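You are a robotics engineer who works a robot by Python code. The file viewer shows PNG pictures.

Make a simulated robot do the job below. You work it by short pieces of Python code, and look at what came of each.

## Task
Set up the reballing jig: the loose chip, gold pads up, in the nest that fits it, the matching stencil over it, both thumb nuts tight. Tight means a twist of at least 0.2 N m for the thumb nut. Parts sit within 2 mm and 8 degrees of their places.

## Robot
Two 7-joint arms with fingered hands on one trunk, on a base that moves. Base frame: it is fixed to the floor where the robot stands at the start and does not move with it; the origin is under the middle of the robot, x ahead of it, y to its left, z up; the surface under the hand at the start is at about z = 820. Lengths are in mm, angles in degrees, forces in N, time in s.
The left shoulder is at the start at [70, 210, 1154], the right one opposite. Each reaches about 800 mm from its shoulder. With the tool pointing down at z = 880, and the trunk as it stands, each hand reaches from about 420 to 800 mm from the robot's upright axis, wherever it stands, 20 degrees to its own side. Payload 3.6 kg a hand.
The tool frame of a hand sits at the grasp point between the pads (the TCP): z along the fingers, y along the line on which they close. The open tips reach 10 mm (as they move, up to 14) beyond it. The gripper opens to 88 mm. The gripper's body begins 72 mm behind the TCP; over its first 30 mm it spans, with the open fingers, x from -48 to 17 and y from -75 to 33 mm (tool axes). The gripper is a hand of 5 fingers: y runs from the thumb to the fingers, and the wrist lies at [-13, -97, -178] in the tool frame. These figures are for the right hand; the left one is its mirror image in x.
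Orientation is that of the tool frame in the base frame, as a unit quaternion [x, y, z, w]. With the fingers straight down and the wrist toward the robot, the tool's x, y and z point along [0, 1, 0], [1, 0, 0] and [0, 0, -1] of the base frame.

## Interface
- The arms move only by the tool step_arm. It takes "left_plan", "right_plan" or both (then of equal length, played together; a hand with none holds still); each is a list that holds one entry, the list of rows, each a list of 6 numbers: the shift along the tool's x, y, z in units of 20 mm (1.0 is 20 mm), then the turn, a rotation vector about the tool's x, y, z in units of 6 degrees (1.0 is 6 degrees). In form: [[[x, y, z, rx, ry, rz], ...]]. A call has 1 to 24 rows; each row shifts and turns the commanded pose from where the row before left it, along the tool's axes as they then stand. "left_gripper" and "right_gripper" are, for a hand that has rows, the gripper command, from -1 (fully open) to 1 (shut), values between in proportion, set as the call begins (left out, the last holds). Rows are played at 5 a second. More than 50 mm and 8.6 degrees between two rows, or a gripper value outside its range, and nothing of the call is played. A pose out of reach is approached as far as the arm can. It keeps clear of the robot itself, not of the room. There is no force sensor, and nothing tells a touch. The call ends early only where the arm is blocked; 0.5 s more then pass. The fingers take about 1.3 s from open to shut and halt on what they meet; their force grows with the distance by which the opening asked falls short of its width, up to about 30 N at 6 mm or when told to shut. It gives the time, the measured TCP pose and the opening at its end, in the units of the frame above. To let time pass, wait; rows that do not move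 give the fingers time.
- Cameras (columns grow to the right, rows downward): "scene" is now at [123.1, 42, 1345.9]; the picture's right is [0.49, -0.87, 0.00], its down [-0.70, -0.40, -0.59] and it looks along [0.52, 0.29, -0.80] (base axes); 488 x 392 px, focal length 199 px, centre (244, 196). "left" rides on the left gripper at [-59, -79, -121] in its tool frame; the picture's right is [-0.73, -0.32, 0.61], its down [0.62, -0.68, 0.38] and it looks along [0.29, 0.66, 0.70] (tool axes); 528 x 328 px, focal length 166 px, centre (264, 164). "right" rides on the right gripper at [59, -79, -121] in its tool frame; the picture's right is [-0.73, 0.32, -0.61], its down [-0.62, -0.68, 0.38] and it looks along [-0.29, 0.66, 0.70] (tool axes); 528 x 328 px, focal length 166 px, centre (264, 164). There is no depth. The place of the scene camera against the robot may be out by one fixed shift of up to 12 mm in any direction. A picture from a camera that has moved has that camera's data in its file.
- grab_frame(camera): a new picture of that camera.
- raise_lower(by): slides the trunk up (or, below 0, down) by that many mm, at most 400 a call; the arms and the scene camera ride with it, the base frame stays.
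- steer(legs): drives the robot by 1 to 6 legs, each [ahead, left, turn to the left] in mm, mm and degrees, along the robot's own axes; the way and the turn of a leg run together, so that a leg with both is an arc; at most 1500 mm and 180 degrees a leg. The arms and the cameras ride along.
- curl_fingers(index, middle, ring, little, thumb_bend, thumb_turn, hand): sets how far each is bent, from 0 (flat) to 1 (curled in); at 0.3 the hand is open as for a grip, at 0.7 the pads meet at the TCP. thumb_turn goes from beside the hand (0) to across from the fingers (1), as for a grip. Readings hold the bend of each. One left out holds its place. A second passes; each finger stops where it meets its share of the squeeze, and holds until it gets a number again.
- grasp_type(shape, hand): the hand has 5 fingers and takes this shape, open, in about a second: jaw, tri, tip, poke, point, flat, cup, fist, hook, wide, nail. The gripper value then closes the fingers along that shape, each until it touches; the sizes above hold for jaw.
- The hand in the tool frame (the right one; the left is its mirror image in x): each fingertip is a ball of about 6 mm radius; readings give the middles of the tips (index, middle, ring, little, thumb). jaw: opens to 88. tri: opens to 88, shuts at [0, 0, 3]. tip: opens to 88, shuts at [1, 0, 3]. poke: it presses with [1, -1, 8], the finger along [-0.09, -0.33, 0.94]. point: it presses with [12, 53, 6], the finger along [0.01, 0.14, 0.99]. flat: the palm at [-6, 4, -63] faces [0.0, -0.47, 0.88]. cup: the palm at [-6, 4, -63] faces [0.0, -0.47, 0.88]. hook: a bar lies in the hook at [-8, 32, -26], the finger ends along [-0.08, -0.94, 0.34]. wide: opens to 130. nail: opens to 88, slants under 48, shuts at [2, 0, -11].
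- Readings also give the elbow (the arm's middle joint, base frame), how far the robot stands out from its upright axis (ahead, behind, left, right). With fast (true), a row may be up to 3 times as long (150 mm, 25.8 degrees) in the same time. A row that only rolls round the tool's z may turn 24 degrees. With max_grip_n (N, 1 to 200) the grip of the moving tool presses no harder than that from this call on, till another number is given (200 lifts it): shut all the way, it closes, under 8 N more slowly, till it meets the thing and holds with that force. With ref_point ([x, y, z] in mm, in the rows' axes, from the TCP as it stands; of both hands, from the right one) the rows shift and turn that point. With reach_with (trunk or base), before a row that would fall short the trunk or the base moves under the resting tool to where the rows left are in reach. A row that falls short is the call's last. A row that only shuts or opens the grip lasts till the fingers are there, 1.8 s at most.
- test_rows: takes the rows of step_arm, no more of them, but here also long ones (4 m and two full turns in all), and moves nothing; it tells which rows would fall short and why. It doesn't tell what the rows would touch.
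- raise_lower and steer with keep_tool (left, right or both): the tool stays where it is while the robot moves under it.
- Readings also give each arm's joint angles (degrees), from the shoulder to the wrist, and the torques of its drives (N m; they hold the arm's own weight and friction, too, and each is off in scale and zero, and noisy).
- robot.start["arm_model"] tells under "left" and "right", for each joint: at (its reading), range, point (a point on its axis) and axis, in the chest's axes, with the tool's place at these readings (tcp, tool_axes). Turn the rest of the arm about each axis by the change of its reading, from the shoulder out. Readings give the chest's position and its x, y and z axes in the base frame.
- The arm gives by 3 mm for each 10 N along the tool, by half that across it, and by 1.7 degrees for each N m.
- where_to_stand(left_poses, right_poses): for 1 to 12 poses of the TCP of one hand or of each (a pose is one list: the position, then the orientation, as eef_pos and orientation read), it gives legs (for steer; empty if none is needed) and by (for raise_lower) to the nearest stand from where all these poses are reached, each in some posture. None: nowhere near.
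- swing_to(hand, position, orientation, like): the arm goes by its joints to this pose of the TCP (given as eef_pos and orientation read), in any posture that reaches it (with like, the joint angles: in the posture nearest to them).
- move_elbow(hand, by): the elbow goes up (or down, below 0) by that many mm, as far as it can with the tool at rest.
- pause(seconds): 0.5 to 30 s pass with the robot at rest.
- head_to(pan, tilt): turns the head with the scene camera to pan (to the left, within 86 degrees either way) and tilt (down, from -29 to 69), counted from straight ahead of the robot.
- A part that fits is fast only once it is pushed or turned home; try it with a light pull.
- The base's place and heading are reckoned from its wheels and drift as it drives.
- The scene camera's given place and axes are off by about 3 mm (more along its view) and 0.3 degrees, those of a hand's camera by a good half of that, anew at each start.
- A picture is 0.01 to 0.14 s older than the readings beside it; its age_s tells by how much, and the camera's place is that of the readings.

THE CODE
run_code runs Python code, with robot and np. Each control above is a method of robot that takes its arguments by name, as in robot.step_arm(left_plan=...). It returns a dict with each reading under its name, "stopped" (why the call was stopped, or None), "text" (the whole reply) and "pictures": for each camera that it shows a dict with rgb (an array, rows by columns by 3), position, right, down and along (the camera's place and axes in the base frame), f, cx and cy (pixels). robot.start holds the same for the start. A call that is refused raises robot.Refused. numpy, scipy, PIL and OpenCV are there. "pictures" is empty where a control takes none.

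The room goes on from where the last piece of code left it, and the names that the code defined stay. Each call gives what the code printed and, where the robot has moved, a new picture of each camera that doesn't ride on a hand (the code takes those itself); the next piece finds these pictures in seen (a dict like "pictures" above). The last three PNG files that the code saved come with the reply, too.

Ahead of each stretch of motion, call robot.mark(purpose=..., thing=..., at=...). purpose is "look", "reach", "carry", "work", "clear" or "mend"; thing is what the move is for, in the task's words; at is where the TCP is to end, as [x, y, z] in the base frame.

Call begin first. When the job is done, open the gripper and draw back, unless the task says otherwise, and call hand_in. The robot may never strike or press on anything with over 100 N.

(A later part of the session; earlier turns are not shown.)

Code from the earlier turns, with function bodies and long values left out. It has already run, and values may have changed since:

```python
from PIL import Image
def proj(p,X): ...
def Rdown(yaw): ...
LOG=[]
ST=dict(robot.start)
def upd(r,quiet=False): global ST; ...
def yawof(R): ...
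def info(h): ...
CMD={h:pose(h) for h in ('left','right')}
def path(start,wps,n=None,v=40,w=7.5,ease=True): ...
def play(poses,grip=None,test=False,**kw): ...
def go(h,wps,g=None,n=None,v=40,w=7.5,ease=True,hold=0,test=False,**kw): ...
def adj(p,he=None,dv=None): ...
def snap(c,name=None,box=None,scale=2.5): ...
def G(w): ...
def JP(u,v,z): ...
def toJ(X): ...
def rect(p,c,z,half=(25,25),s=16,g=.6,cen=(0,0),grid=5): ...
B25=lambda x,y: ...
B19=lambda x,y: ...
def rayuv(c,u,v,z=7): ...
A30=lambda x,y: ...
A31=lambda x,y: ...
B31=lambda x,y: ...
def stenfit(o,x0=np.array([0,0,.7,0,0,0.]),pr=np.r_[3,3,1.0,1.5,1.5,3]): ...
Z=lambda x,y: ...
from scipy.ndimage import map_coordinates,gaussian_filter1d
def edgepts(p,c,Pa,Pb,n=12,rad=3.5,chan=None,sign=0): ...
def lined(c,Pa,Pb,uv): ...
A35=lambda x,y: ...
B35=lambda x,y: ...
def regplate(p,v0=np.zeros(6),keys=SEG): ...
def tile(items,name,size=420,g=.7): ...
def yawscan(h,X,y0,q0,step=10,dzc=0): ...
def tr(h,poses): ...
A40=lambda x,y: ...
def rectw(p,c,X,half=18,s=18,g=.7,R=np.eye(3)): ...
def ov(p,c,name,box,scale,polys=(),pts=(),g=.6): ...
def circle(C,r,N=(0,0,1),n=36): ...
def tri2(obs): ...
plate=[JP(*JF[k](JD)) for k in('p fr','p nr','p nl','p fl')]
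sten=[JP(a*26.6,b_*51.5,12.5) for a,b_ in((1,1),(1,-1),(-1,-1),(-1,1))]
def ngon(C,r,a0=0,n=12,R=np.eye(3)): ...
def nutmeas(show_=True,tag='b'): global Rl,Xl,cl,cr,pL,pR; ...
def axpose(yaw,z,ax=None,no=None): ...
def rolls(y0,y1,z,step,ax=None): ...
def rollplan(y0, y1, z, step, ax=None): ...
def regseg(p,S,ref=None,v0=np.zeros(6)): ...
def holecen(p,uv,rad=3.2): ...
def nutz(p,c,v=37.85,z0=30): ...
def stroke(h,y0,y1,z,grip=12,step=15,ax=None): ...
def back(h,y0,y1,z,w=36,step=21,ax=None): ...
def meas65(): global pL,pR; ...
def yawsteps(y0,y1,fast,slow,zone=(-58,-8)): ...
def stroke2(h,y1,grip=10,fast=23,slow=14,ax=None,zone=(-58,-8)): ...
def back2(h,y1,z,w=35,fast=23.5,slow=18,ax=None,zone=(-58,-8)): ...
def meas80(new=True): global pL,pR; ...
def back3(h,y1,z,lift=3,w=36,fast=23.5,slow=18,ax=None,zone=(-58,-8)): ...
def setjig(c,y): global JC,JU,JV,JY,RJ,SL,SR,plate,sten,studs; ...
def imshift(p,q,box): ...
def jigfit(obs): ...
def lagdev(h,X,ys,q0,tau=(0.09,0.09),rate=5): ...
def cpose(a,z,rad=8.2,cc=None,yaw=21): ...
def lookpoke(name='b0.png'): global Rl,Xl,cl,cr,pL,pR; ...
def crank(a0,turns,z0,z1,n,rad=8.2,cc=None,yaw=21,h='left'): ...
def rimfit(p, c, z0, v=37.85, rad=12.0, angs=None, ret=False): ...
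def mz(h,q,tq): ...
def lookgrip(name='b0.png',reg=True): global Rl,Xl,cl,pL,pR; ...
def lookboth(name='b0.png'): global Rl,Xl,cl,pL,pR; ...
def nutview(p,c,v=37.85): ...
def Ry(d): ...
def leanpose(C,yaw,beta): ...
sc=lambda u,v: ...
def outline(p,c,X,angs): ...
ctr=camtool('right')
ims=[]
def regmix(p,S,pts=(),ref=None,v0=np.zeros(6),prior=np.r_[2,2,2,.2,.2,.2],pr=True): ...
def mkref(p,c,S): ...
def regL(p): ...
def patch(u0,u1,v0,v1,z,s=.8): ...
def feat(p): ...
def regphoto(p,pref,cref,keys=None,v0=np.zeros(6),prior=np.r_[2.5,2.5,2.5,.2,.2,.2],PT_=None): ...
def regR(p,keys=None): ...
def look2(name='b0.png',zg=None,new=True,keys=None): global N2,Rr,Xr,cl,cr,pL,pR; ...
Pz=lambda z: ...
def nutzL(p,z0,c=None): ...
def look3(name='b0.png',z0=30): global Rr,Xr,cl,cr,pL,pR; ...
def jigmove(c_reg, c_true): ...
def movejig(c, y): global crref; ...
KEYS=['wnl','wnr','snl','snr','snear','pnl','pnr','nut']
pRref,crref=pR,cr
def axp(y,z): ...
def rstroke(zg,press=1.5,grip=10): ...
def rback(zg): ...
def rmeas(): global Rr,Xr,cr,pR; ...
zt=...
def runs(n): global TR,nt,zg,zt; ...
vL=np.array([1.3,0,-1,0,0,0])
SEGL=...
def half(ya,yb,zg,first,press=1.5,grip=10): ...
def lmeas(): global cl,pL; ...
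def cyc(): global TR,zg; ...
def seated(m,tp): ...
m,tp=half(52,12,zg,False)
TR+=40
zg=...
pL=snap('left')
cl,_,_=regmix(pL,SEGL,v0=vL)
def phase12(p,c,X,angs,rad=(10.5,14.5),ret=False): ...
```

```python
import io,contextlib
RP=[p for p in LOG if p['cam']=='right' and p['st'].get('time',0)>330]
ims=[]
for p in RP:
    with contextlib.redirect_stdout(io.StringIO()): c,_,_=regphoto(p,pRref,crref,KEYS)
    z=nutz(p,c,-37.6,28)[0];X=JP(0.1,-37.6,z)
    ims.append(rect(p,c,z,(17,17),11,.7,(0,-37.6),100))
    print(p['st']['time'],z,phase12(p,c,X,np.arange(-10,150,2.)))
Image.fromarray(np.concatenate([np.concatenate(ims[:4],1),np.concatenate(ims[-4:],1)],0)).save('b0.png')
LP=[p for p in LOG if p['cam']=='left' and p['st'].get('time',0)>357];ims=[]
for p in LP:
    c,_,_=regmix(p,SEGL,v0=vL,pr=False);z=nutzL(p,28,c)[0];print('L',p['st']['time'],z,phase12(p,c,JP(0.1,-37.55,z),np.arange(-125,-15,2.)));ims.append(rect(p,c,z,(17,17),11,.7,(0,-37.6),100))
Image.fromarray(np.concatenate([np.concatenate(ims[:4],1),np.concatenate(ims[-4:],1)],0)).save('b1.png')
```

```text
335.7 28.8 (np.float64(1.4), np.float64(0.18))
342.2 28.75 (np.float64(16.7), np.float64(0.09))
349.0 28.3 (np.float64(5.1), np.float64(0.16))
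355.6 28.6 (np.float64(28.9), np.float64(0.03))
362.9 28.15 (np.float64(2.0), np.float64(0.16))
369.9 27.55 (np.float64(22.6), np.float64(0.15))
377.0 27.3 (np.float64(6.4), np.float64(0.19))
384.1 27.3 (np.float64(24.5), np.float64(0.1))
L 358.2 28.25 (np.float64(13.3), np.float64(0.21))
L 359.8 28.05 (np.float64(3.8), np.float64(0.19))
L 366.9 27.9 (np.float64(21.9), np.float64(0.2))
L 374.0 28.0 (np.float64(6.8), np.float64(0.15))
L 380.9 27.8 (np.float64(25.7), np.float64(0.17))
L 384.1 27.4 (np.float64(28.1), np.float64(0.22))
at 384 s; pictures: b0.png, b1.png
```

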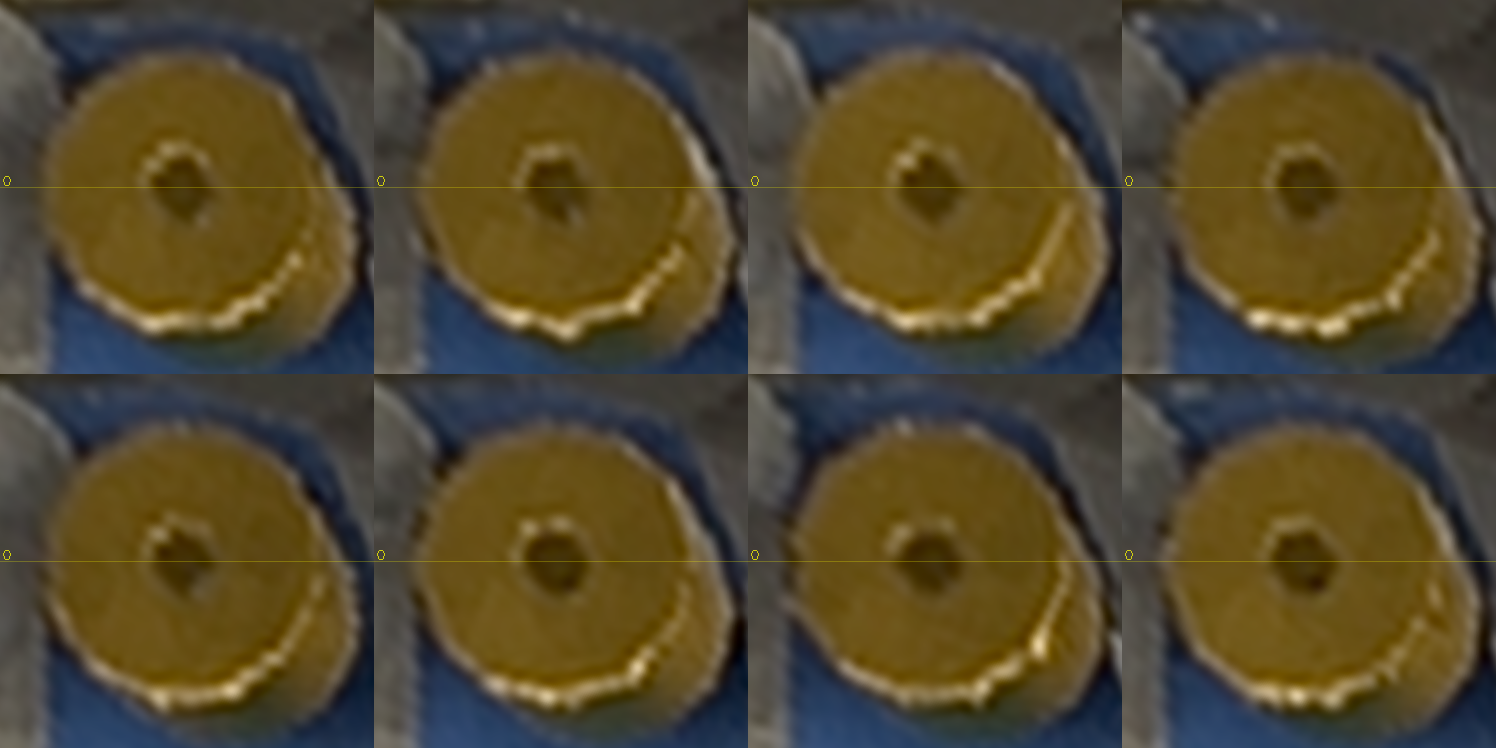

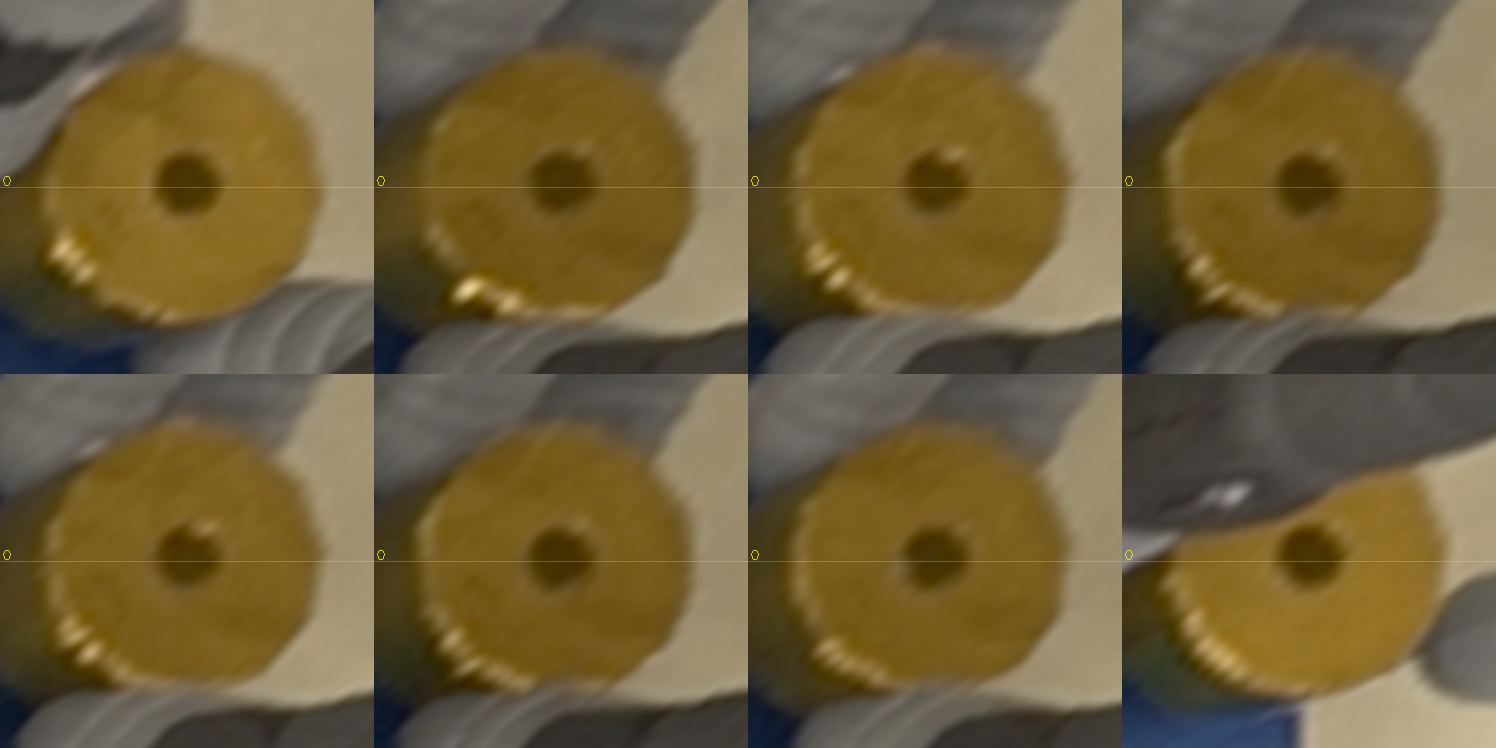

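```python
def lphase():
    global pL,cl
    pL=snap('left');cl,_,_=regmix(pL,SEGL,v0=vL,pr=False);z=nutzL(pL,27.5,cl)[0];ph=phase12(pL,cl,JP(0.1,-37.55,z),np.arange(-125,-15,2.));print('  top',z,'phase',ph);return ph[0]
ph=26.5
def dph(a,b,exp): return (b-a-exp+15)%30-15
def cyc():
    global TR,zg,ph
    m,tp=half(92,52,zg,True);TR+=40;p1=lphase();d=dph(ph,p1,-33);ph=p1;print('  short by',round(d,1))
    if seated(m,tp) or abs(d)>7: print('SEATED?');return 52
    m,tp=half(52,12,zg,False);TR+=40;p1=lphase();d=dph(ph,p1,-40);ph=p1;print('  short by',round(d,1))
    if seated(m,tp) or abs(d)>6: print('SEATED?');return 12
    rback(zg);rmeas();return 0
zg=26.3
for i in range(2):
    if cyc():break
```

```text
right err [-0.3 -2.2  1.6] [ 0.04  0.11 -0.03] w 17.8
  t 386.3 Mz (0.031, array([-0.2 ,  0.32, -0.13])) tips [[7.0, 14.0, 3.2], [-7.2, 13.4, 2.8], [-3.6, -14.4, 2.0]]
  top 27.5 phase (np.float64(16.7), np.float64(0.07))
  short by -6.8
SEATED?
at 386 s; pictures: scene
```

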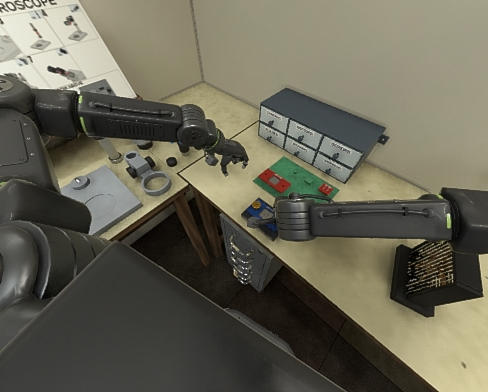

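```python
pR=snap('right');info('right')
with contextlib.redirect_stdout(io.StringIO()): cr,Xr,Rr=regphoto(pR,pRref,crref,KEYS)
a=np.concatenate([rect(LP[-1],regmix(LP[-1],SEGL,v0=vL,pr=False)[0],27.5,(20,20),14,.7,(0,-37.6),100),rect(pL,cl,27.5,(20,20),14,.7,(0,-37.6),100),rect(pR,cr,27.5,(20,20),14,.7,(0,-37.6),100)],1)
Image.fromarray(a).save('b0.png')
ov(pL,cl,'b1.png',(380,10,500,110),9,[plate],g=.7);
print(toJ(Xr),yawof(Rr),(Rr.T@(JP(0.1,-37.6,27.4)-Xr)).round(2))
for an in(np.arange(-125,-15,2.),np.arange(-140,-60,2.),np.arange(-100,-5,2.)): print(phase12(pL,cl,JP(0.1,-37.55,27.5),an))
```

```text
right t 386.3 pos [305.9 285.5 862.4] yaw 52.0 z [-0.002  0.001 -1.   ] w 17.8 
  q [89.2, 7.5, -112.2, 113.6, 40.7, -72.0, 99.6] elbow [439.7, -0.3, 1148.9] 
  tips [[7.0, 14.0, 3.2], [-7.2, 13.4, 2.8], [-21.1, -5.8, -54.2], [-30.4, -7.1, -57.7], [-3.6, -14.4, 2.0]] 
  tq [11.62, -1.93, 7.11, 0.45, -0.21, 0.3, 0.09] bend [0.62, 0.63, 1.0, 1.0, 0.61, 1.0] chest [2.3, 3.6, 1161.7]
[ -0.3549681  -39.09668582  27.32919635] 52.08156756020778 [ 0.98  1.22 -0.1 ]
(np.float64(16.7), np.float64(0.07))
(np.float64(18.0), np.float64(0.08))
(np.float64(15.6), np.float64(0.14))
at 386 s; pictures: b0.png, b1.png
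```

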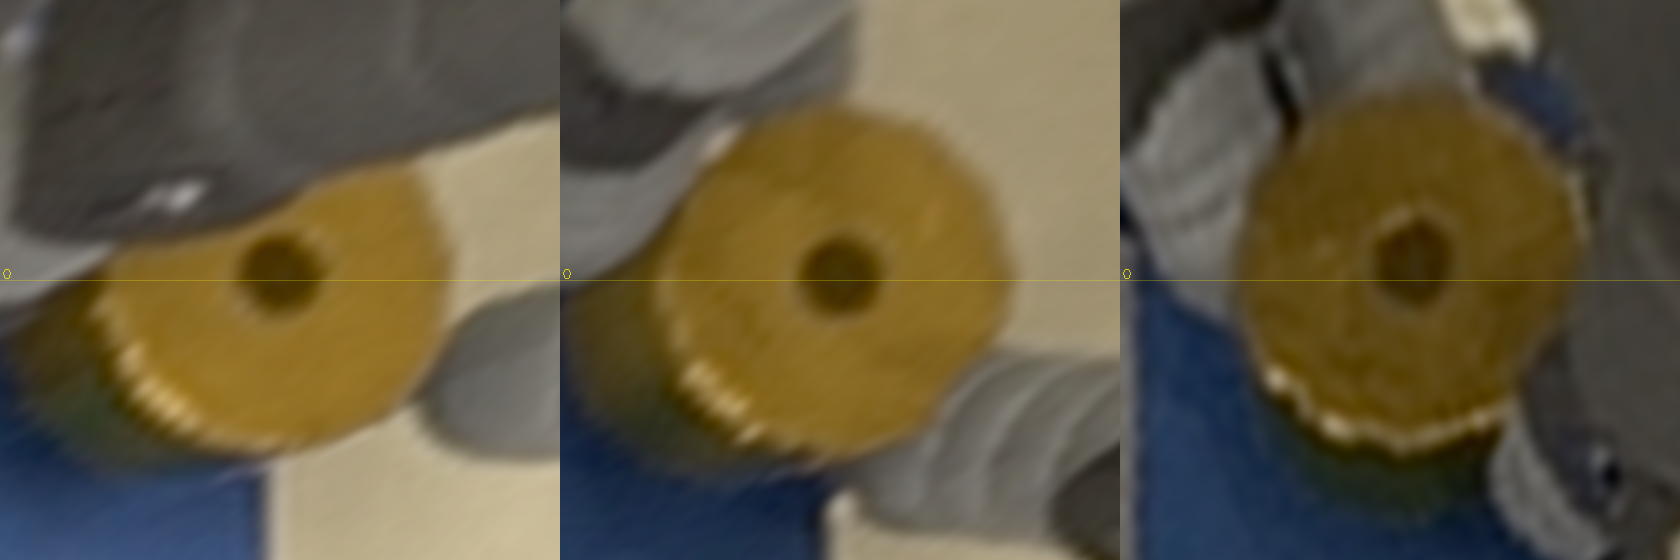

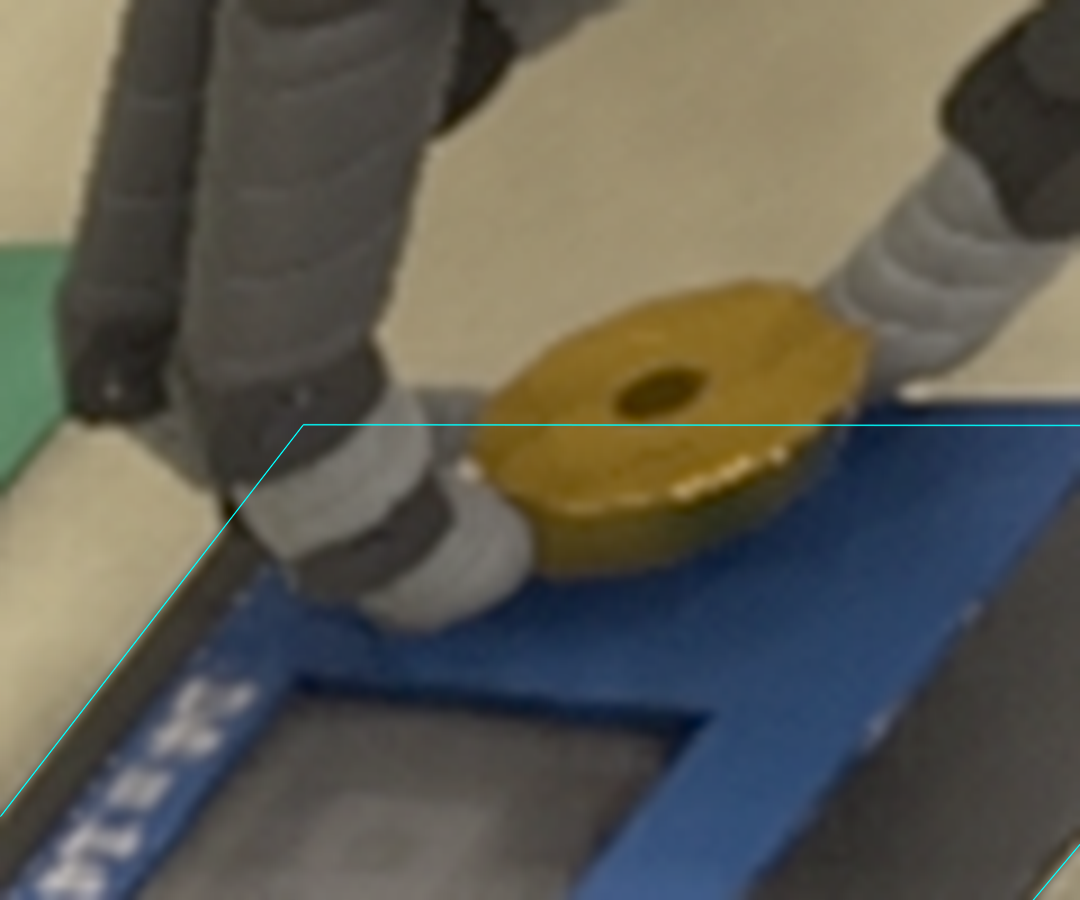

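```python
play({'right':[axp(y,zg-1.5) for y in(46,40)]});info('right');print(mz('right',ST['right_joint angles'],ST['right_joint torques']))
pL0,cl0=pL,cl;lphase();pR=snap('right')
with contextlib.redirect_stdout(io.StringIO()): cr,Xr,Rr=regphoto(pR,pRref,crref,KEYS)
print(toJ(Xr),yawof(Rr),(Rr.T@(JP(0.1,-37.6,27.4)-Xr)).round(2))
a=np.concatenate([rect(pL0,cl0,27.5,(20,20),14,.7,(0,-37.6),100),rect(pL,cl,27.5,(20,20),14,.7,(0,-37.6),100),rect(pR,cr,27.5,(20,20),14,.7,(0,-37.6),100)],1)
Image.fromarray(a).save('b0.png')
```

```text
right err [ 0.  -1.   1.2] [-0.15 -0.06  0.2 ] w 19.5
right t 387.4 pos [306.2 287.1 862. ] yaw 40.2 z [ 0.001 -0.003 -1.   ] w 19.5 
  q [92.4, 2.4, -114.5, 111.7, 45.5, -77.4, 112.5] elbow [426.1, 21.1, 1159.9] 
  tips [[8.3, 14.6, 3.5], [-7.2, 13.4, 2.8], [-20.7, -4.2, -55.7], [-31.4, -5.1, -60.6], [-3.2, -16.0, 1.9]] 
  tq [10.62, -1.22, 7.28, -0.78, -0.36, 0.08, 0.19] bend [0.63, 0.63, 1.0, 1.0, 0.6, 1.0] chest [1.6, 2.7, 1159.3]
(0.151, array([-0.35,  0.3 ,  0.01]))
  top 27.7 phase (np.float64(8.9), np.float64(0.17))
[  0.74721786 -39.34452315  24.3085866 ] 40.142700627407 [ 1.82  0.03 -3.11]
at 387 s; pictures: scene, b0.png
```

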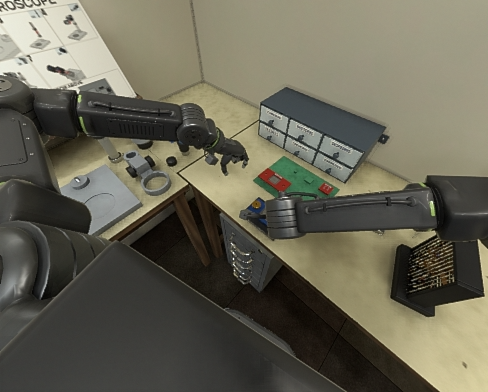

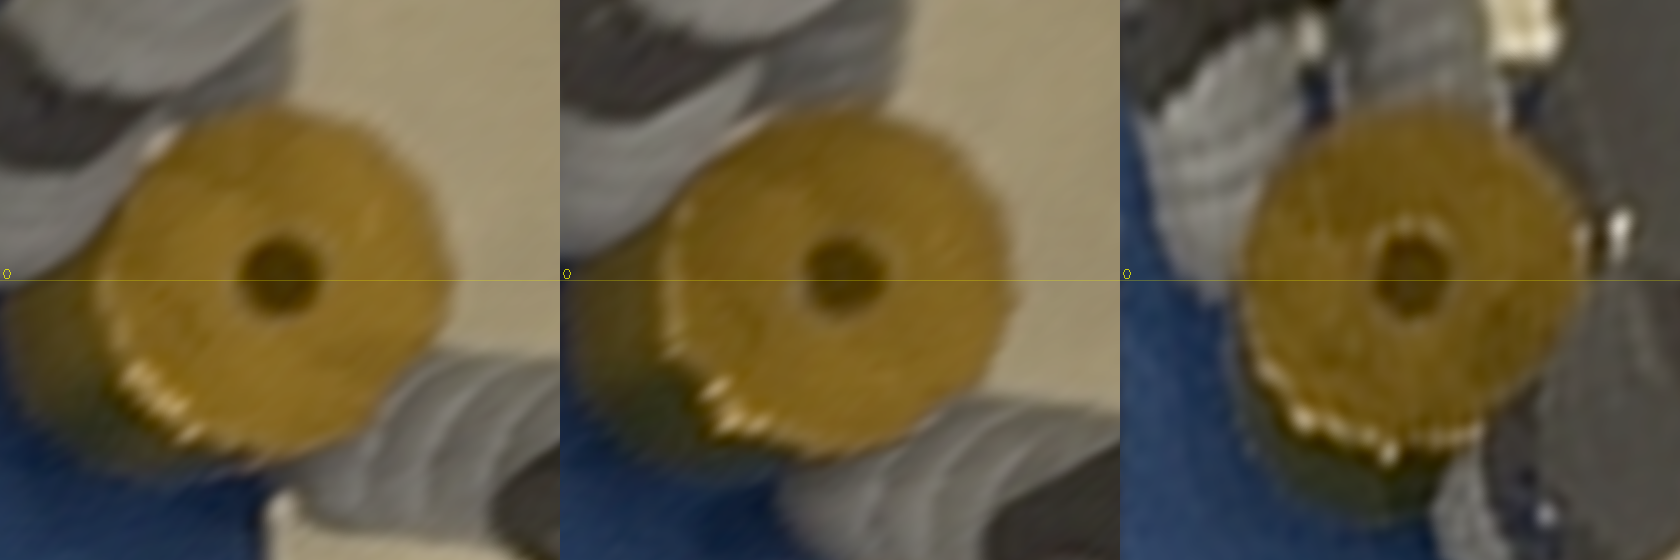

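```python
def rcheck(name='b0.png'):
    global pR,cr,Xr,Rr,pL0,cl0
    print('Mz',mz('right',ST['right_joint angles'],ST['right_joint torques']),'tq',ST['right_joint torques'],'tips',np.array(ST['right_fingertips'])[[0,1,4]].tolist())
    pL0,cl0=pL,cl;lphase();pR=snap('right')
    print('jig shift in left picture',imshift(pL0,pL,(345,105,440,185)),imshift(pL0,pL,(440,90,528,185)),'mat',imshift(pL0,pL,(290,30,385,100)))
    a=np.concatenate([rect(pL0,cl0,27.5,(20,20),14,.7,(0,-37.6),100),rect(pL,cl,27.5,(20,20),14,.7,(0,-37.6),100),ov(pR,ctr,None,(225,160,295,230),8,g=.7)],1)
    Image.fromarray(a).save(name)
play({'right':[axp(40,zg-2.5)]+[axp(y,zg-3) for y in(36,32)]},{'right':1},max_grip_n=20);rcheck()
```

```text
right err [ 0.2 -1.5  2.2] [-0.1   0.06  0.1 ] w 16.2
Mz (0.181, array([ 0.05,  0.77, -0.24])) tq [9.53, -1.84, 7.04, -0.59, -0.29, 0.68, 0.27] tips [[8.5, 13.6, 2.6], [-7.9, 13.0, 2.5], [-3.3, -15.0, 2.4]]
  top 27.5 phase (np.float64(3.4), np.float64(0.18))
jig shift in left picture (array([-0.15,  0.13], dtype=float32), 0.994) (array([-0.21,  0.19], dtype=float32), 0.996) mat (array([-0.09,  0.12], dtype=float32), 0.996)
at 389 s; pictures: scene, b0.png
```

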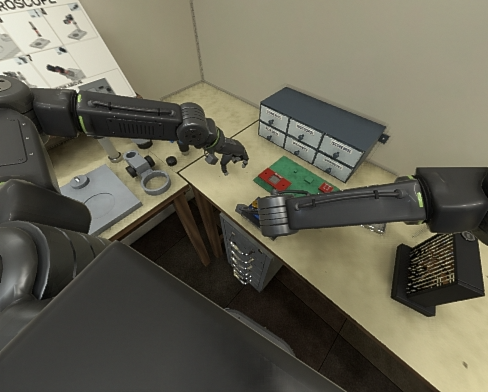

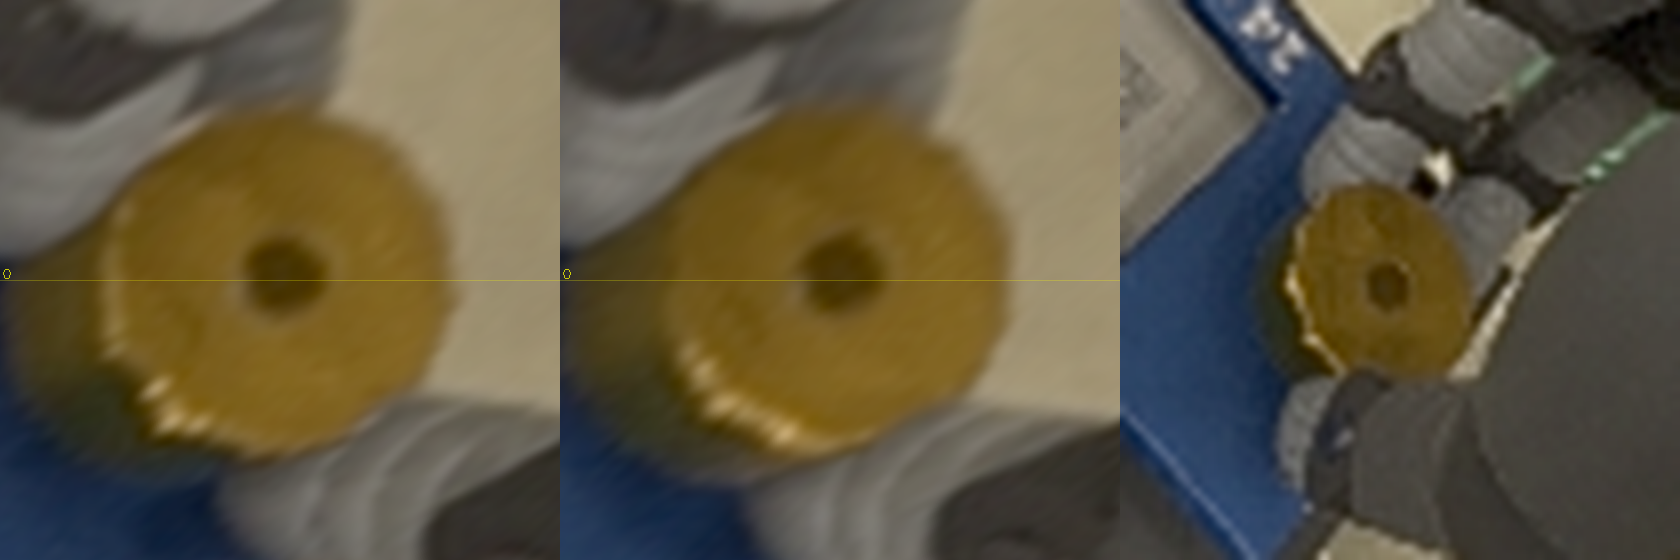

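```python
Pc=CMD['right'][0].copy();Pc=Pc-0.4*CMD['right'][1][:,0]-[0,0,0.7]
play({'right':[(Pc,Rdown(y)) for y in(32,28,24)]},{'right':1},max_grip_n=30);rcheck()
```

```text
right err [ 0.3 -2.4  1.7] [-0.22 -0.13  0.18] w 13.7
Mz (0.063, array([-0.12,  1.88, -0.95])) tq [9.98, -0.91, 8.47, -1.71, -1.31, 1.55, 0.37] tips [[8.4, 12.2, 2.9], [-9.0, 10.7, 1.1], [-3.3, -15.0, 2.4]]
  top 27.4 phase (np.float64(26.3), np.float64(0.17))
jig shift in left picture (array([-0.43,  0.3 ], dtype=float32), 0.979) (array([-0.97,  0.56], dtype=float32), 0.991) mat (array([-0.17,  0.27], dtype=float32), 0.988)
at 390 s; pictures: scene, b0.png
```

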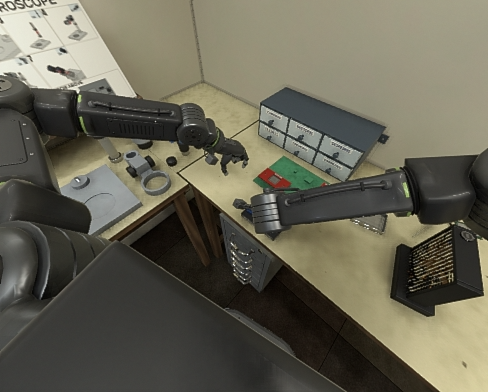

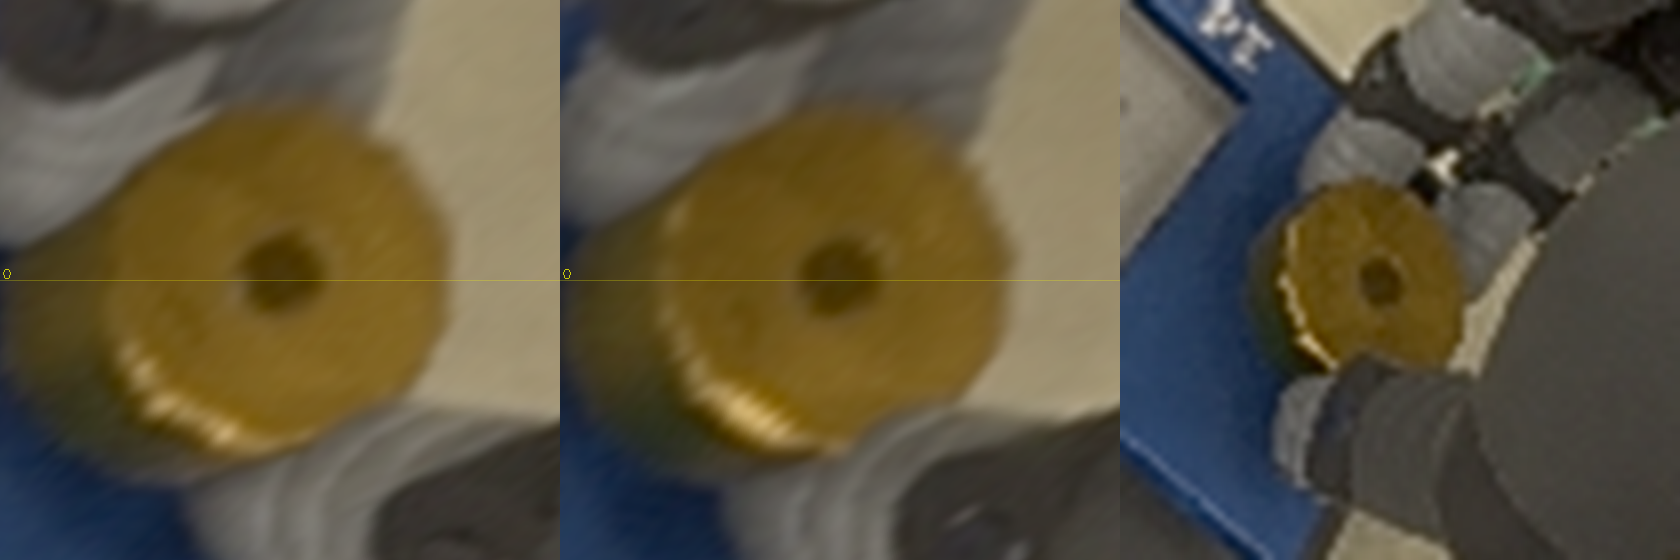

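```python
for i in range(4):
    r=robot.grab_frame(camera='right');print(r.get('time'),r.get('right_joint torques'),r.get('right_fingertips'))
print(r['text'][:1500])
```

```text
None None None
None None None
None None None
None None None
taken
at 390 s; pictures: none, as the robot has not moved
```

```python
for i in range(3):
    r=upd(robot.pause(seconds=0.5));print(r['time'],r['right_joint torques'],mz('right',r['right_joint angles'],r['right_joint torques']),np.array(r['right_fingertips'])[[0,1,4]].tolist(),r['right_eef_pos'])
```

```text
390.2 [10.95, -1.74, 8.07, -2.23, -1.48, 1.64, 0.4] (0.061, array([-0.2 ,  2.04, -1.04])) [[8.1, 14.0, 3.0], [-10.1, 9.8, 0.8], [-2.5, -14.5, 1.1]] [306.2, 284.0, 859.9]
390.7 [10.49, -1.73, 8.17, -2.57, -1.39, 1.55, 0.39] (0.072, array([-0.18,  1.93, -0.97])) [[8.1, 14.0, 3.0], [-10.1, 9.8, 0.8], [-2.5, -14.5, 1.1]] [306.2, 284.0, 859.9]
391.2 [10.73, -1.71, 8.28, -2.59, -1.44, 1.52, 0.37] (0.045, array([-0.24,  1.93, -0.99])) [[8.1, 14.0, 3.0], [-10.1, 9.8, 0.8], [-2.5, -14.5, 1.1]] [306.2, 284.0, 859.9]
at 391 s; pictures: scene
```

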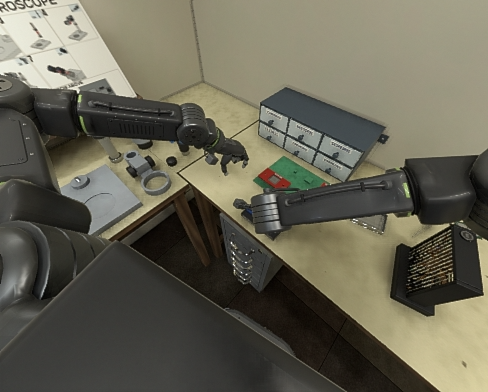

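```python
robot.mark(purpose='reach',thing='thumb nut',at=[float(v) for v in JP(0.8,-37.8,26.5)])
p,R=CMD['right']
play({'right':[(p,R),(p+[0,0,6],R)]+path((p+[0,0,6],R),[(JP(0.8,-37.8,48),Rdown(78))],n=7)},{'right':G(42)})
r=upd(robot.grasp_type(shape='tip',hand='right'))
go('right',[(JP(0.8,-37.8,36),Rdown(78))],g=G(37),n=4,hold=1);info('right')
lphase();pR=snap('right');cr,Xr,Rr=regphoto(pR,pRref,crref,KEYS);zt=nutz(pR,cr,-37.6,27.4)
print('tcp',toJ(Xr).round(2),zt,'nut in tool',(Rr.T@(JP(0.1,-37.6,27.4)-Xr)).round(2),'phase',phase12(pR,cr,JP(0.1,-37.6,zt[0]),np.arange(-10,150,2.)),mz('right',ST['right_joint angles'],ST['right_joint torques']))
ov(pR,cr,'b0.png',(160,100,300,250),7,[plate,sten,circle(JP(0.1,-37.6,27.4),12)],g=.7);
```

```text
Traceback (most recent call last):
  File "code164", line 3, in <module>
    play({'right':[(p,R),(p+[0,0,6],R)]+path((p+[0,0,6],R),[(JP(0.8,-37.8,48),Rdown(78))],n=7)},{'right':G(42)})
    ~~~~^^^^^^^^^^^^^^^^^^^^^^^^^^^^^^^^^^^^^^^^^^^^^^^^^^^^^^^^^^^^^^^^^^^^^^^^^^^^^^^^^^^^^^^^^^^^^^^^^^^^^^^^
  File "code13", line 28, in play
    r=upd(robot.step_arm(**args,**kw))
          ~~~~~~~~~~~~~~^^^^^^^^^^^^^
Refused: row 4 steps farther than a row can; nothing moved
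at 391 s; pictures: scene
```

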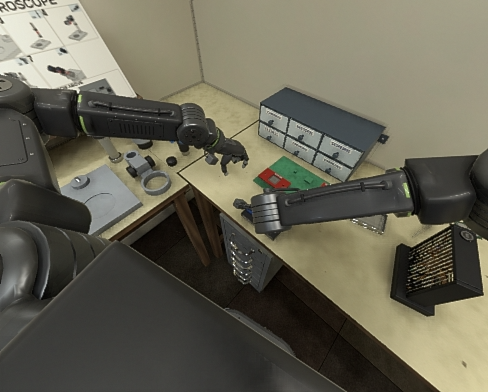

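```python
p,R=CMD['right']
play({'right':[(p,R),(p+[0,0,6],R)]+path((p+[0,0,6],R),[(JP(0.8,-37.8,48),Rdown(78))],n=9)},{'right':G(42)})
r=upd(robot.grasp_type(shape='tip',hand='right'))
go('right',[(JP(0.8,-37.8,36),Rdown(78))],g=G(37),n=4,hold=1);info('right')
lphase();pR=snap('right');cr,Xr,Rr=regphoto(pR,pRref,crref,KEYS);zt=nutz(pR,cr,-37.6,27.4)
print('tcp',toJ(Xr).round(2),zt,'nut in tool',(Rr.T@(JP(0.1,-37.6,27.4)-Xr)).round(2),'phase',phase12(pR,cr,JP(0.1,-37.6,zt[0]),np.arange(-10,150,2.)),mz('right',ST['right_joint angles'],ST['right_joint torques']))
ov(pR,cr,'b0.png',(160,100,300,250),7,[plate,sten,circle(JP(0.1,-37.6,27.4),12)],g=.7);
```

```text
right err [-0.2  0.2 -0.9] [-0.22  0.14 -0.17] w 43.0
right err [-0.3 -1.1  1.6] [-0.1   0.13 -0.17] w 37.9
right t 397.8 pos [305.8 286.3 873.6] yaw 77.8 z [-0.002 -0.002 -1.   ] w 37.9 
  q [97.2, 11.9, -117.1, 114.4, 44.8, -48.1, 78.2] elbow [450.1, -22.5, 1184.2] 
  tips [[0.3, 23.4, 2.5], [-7.7, -3.1, -39.9], [-21.0, -6.0, -46.5], [-30.4, -6.6, -51.9], [-1.0, -25.3, 2.0]] 
  tq [12.0, 1.24, 6.7, -0.58, -0.25, -0.02, -0.01] bend [0.53, 0.93, 0.95, 0.96, 0.53, 1.0] chest [1.3, 2.6, 1157.8]
  top 27.5 phase (np.float64(28.1), np.float64(0.19))
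dv [-1.14 -0.14  1.29 -0.34 -0.1   0.17] {'wnl': 0.95, 'wnr': 0.92, 'snl': 0.99, 'snr': 0.99, 'snear': 0.99, 'pnl': 1.0, 'pnr': 0.95, 'nut': 0.98}
tcp [ -0.38 -37.74  37.55] (np.float64(27.65), np.float64(0.47)) nut in tool [-0.33  0.44 10.15] phase (np.float64(24.3), np.float64(0.15)) (-0.019, array([-0.32, -0.08,  0.04]))
at 398 s; pictures: scene, b0.png
```

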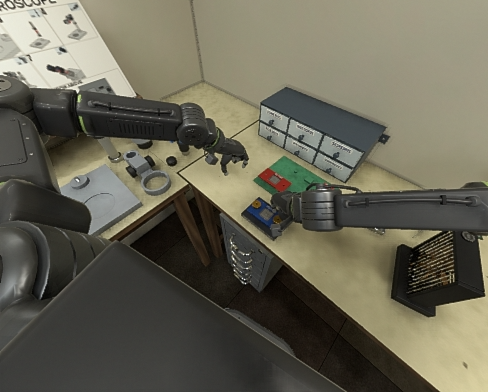

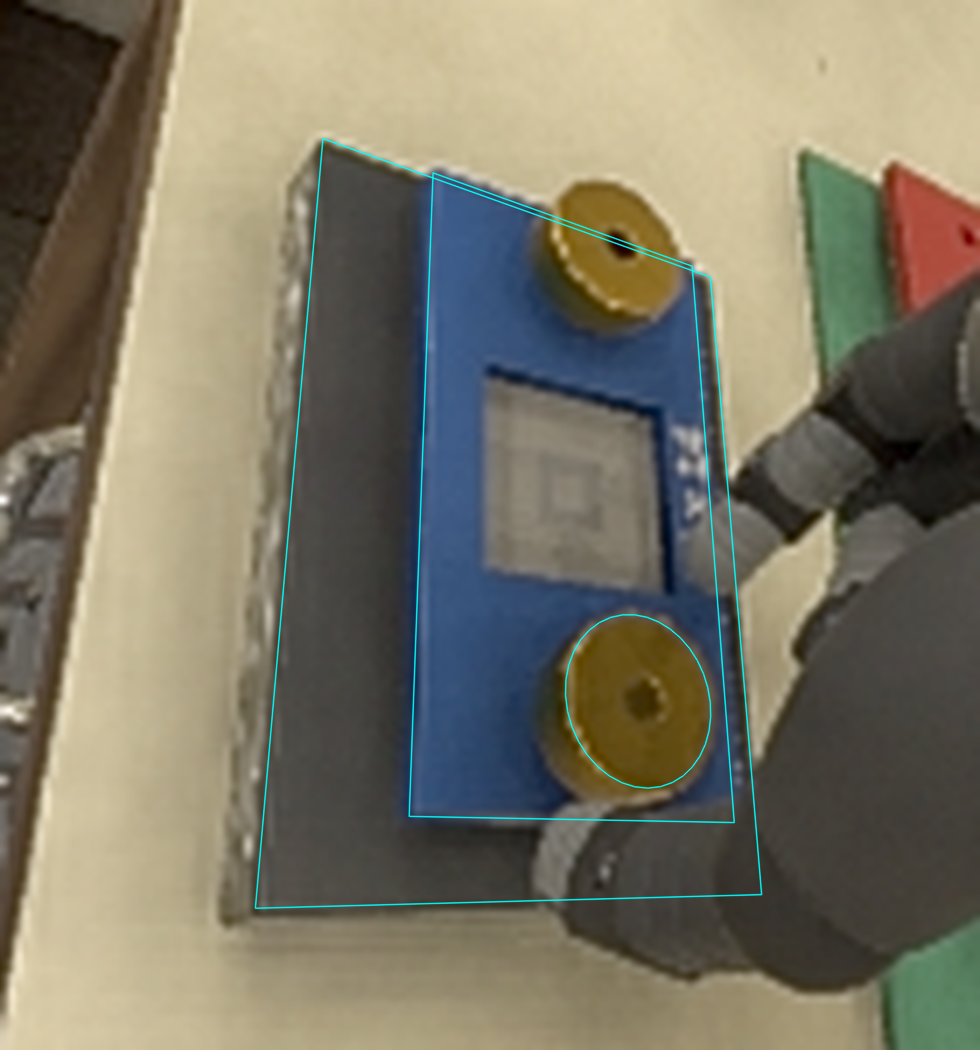

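```python
def twistposes(C,yaw0,ys,z):
    # C: commanded place of the nut's axis; the TCP moves +x by up to 1.65 mm while the thumb goes to its stop
    out=[]
    for y,zz in zip(ys,z):
        R=Rdown(y);out.append((np.r_[C[:2],836+zz]+R[:,0]*1.65*min(1,(yaw0-y)/8),R))
    return out
CN=JP(1.0,-37.9,0)
go('right',[(np.r_[CN[:2],836+26.2],Rdown(78))],n=3,ease=False,hold=1);m0=mz('right',ST['right_joint angles'],ST['right_joint torques']);print(m0)
robot.mark(purpose='work',thing='thumb nut',at=[float(CN[0]),float(CN[1]),860])
play({'right':[CMD['right']]+twistposes(CN,78,[78,74,70,66],[25,24,24,24])},{'right':1},max_grip_n=30);rcheck()
```

```text
right err [ 0.5 -0.   0.5] [-0.1   0.13 -0.17] w 38.0
(-0.07, array([-0.4 , -0.1 ,  0.01]))
right err [-2.2 -1.2 -0.2] [0.16 0.2  0.46] w 17.8
Mz (0.248, array([-0.19, -1.01,  0.81])) tq [11.07, 2.25, 5.15, -1.12, -0.19, -1.29, 0.04] tips [[2.0, 13.6, 3.0], [-6.5, -2.2, -49.0], [-7.2, -14.5, 0.6]]
  top 27.8 phase (np.float64(25.3), np.float64(0.03))
jig shift in left picture (array([-0.05, -0.43], dtype=float32), 0.983) (array([-0.46, -0.35], dtype=float32), 0.991) mat (array([-0.01, -0.21], dtype=float32), 0.98)
at 401 s; pictures: scene, b0.png
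```

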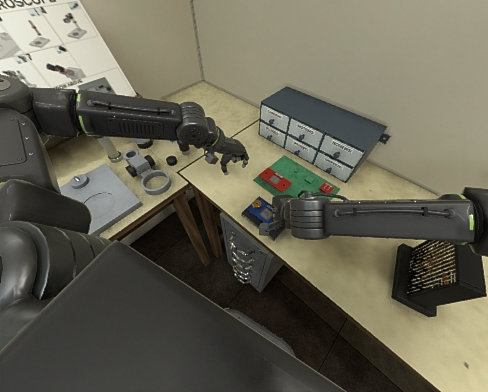

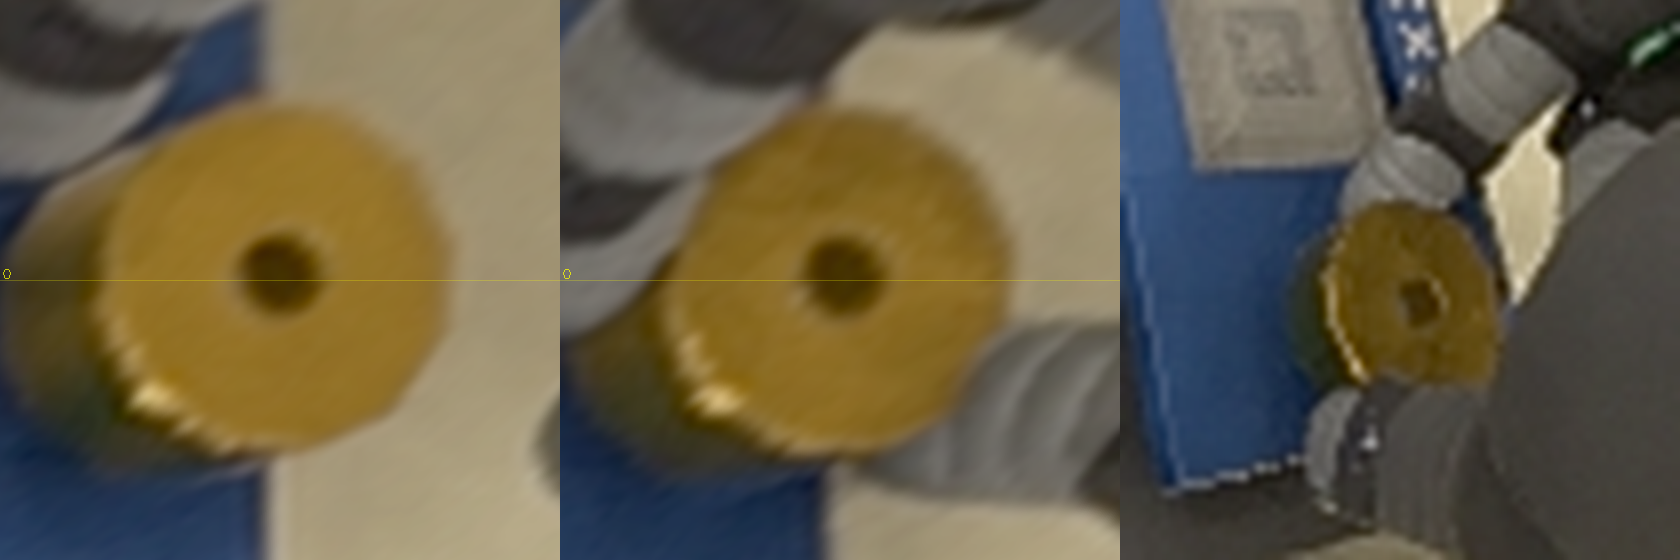

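```python
p,R=CMD['right']
play({'right':[(p+R[:,0]*0.4,Rdown(63.5)),(p+R[:,0]*0.8-[0,0,.5],Rdown(61))]});rcheck()
with contextlib.redirect_stdout(io.StringIO()): cr,Xr,Rr=regphoto(pR,pRref,crref,KEYS)
print([phase12(pL,cl,JP(0.1,-37.55,27.5),np.arange(a,b,2.)) for a,b in((-100,10),(-90,-5))],yawof(Rr),yawof(pR['tool'][1]))
```

```text
right err [-0.1  0.3 -0.2] [ 0.08 -0.14 -0.07] w 11.0
Mz (-0.018, array([ 0.48, -0.53,  0.24])) tq [11.52, -0.09, 6.01, 1.1, 0.4, -0.55, -0.13] tips [[3.4, -3.2, -3.7], [-6.5, -2.2, -49.0], [11.9, 16.8, -12.1]]
  top 35.7 phase (np.float64(12.7), np.float64(0.42))
jig shift in left picture (array([ 11.2 , -10.31], dtype=float32), 0.954) (array([ 6.8 , -5.66], dtype=float32), 0.949) mat (array([-0.18,  0.55], dtype=float32), 0.991)
[(np.float64(14.1), np.float64(0.41)), (np.float64(11.1), np.float64(0.44))] 62.757292078261614 61.186069295637125
at 403 s; pictures: scene, b0.png
```

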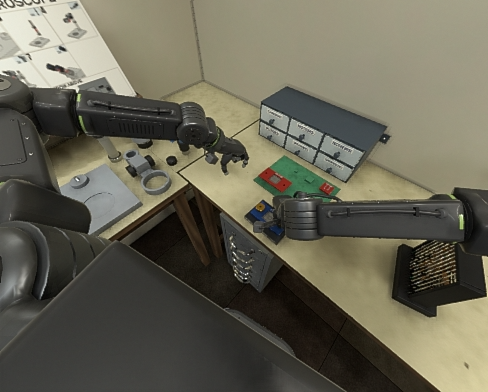

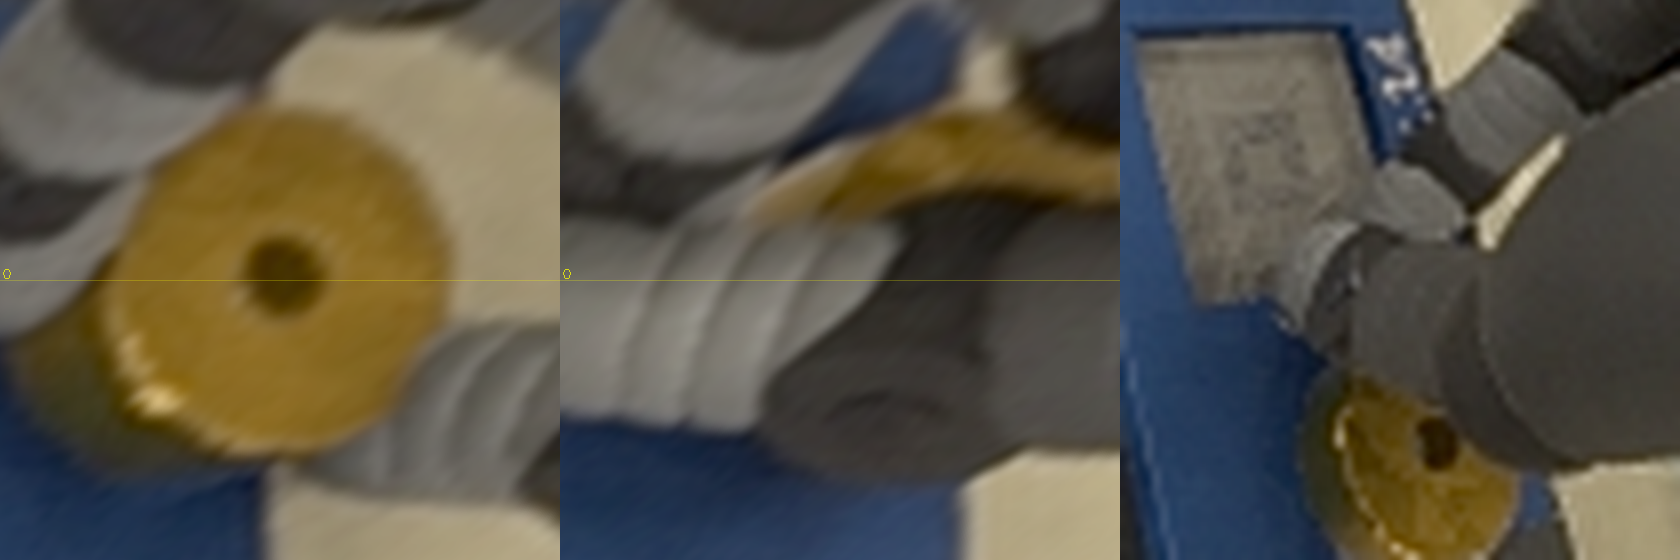

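```python
info('right')
ov(pL,adj(pL,None,vL),'b0.png',(290,0,528,210),5,[plate],g=.7);ov(pR,adj(pR),'b1.png',(120,90,330,300),5,[plate],g=.7)
pS=snap('scene','b2.png',(215,165,325,265),10)
```

```text
right t 402.3 pos [304.  288.6 859.3] yaw 60.9 z [ 0.002  0.001 -1.   ] w 11.0 
  q [90.1, 9.5, -112.8, 114.4, 39.9, -65.2, 92.1] elbow [443.6, -9.5, 1145.2] 
  tips [[3.4, -3.2, -3.7], [-6.5, -2.2, -49.0], [-21.7, -2.3, -55.0], [-30.9, -4.7, -58.6], [11.9, 16.8, -12.1]] 
  tq [11.52, -0.09, 6.01, 1.1, 0.4, -0.55, -0.13] bend [0.75, 1.0, 1.0, 1.0, 0.87, 1.0] chest [2.7, 4.2, 1156.0]
at 403 s; pictures: b0.png, b1.png, b2.png
```

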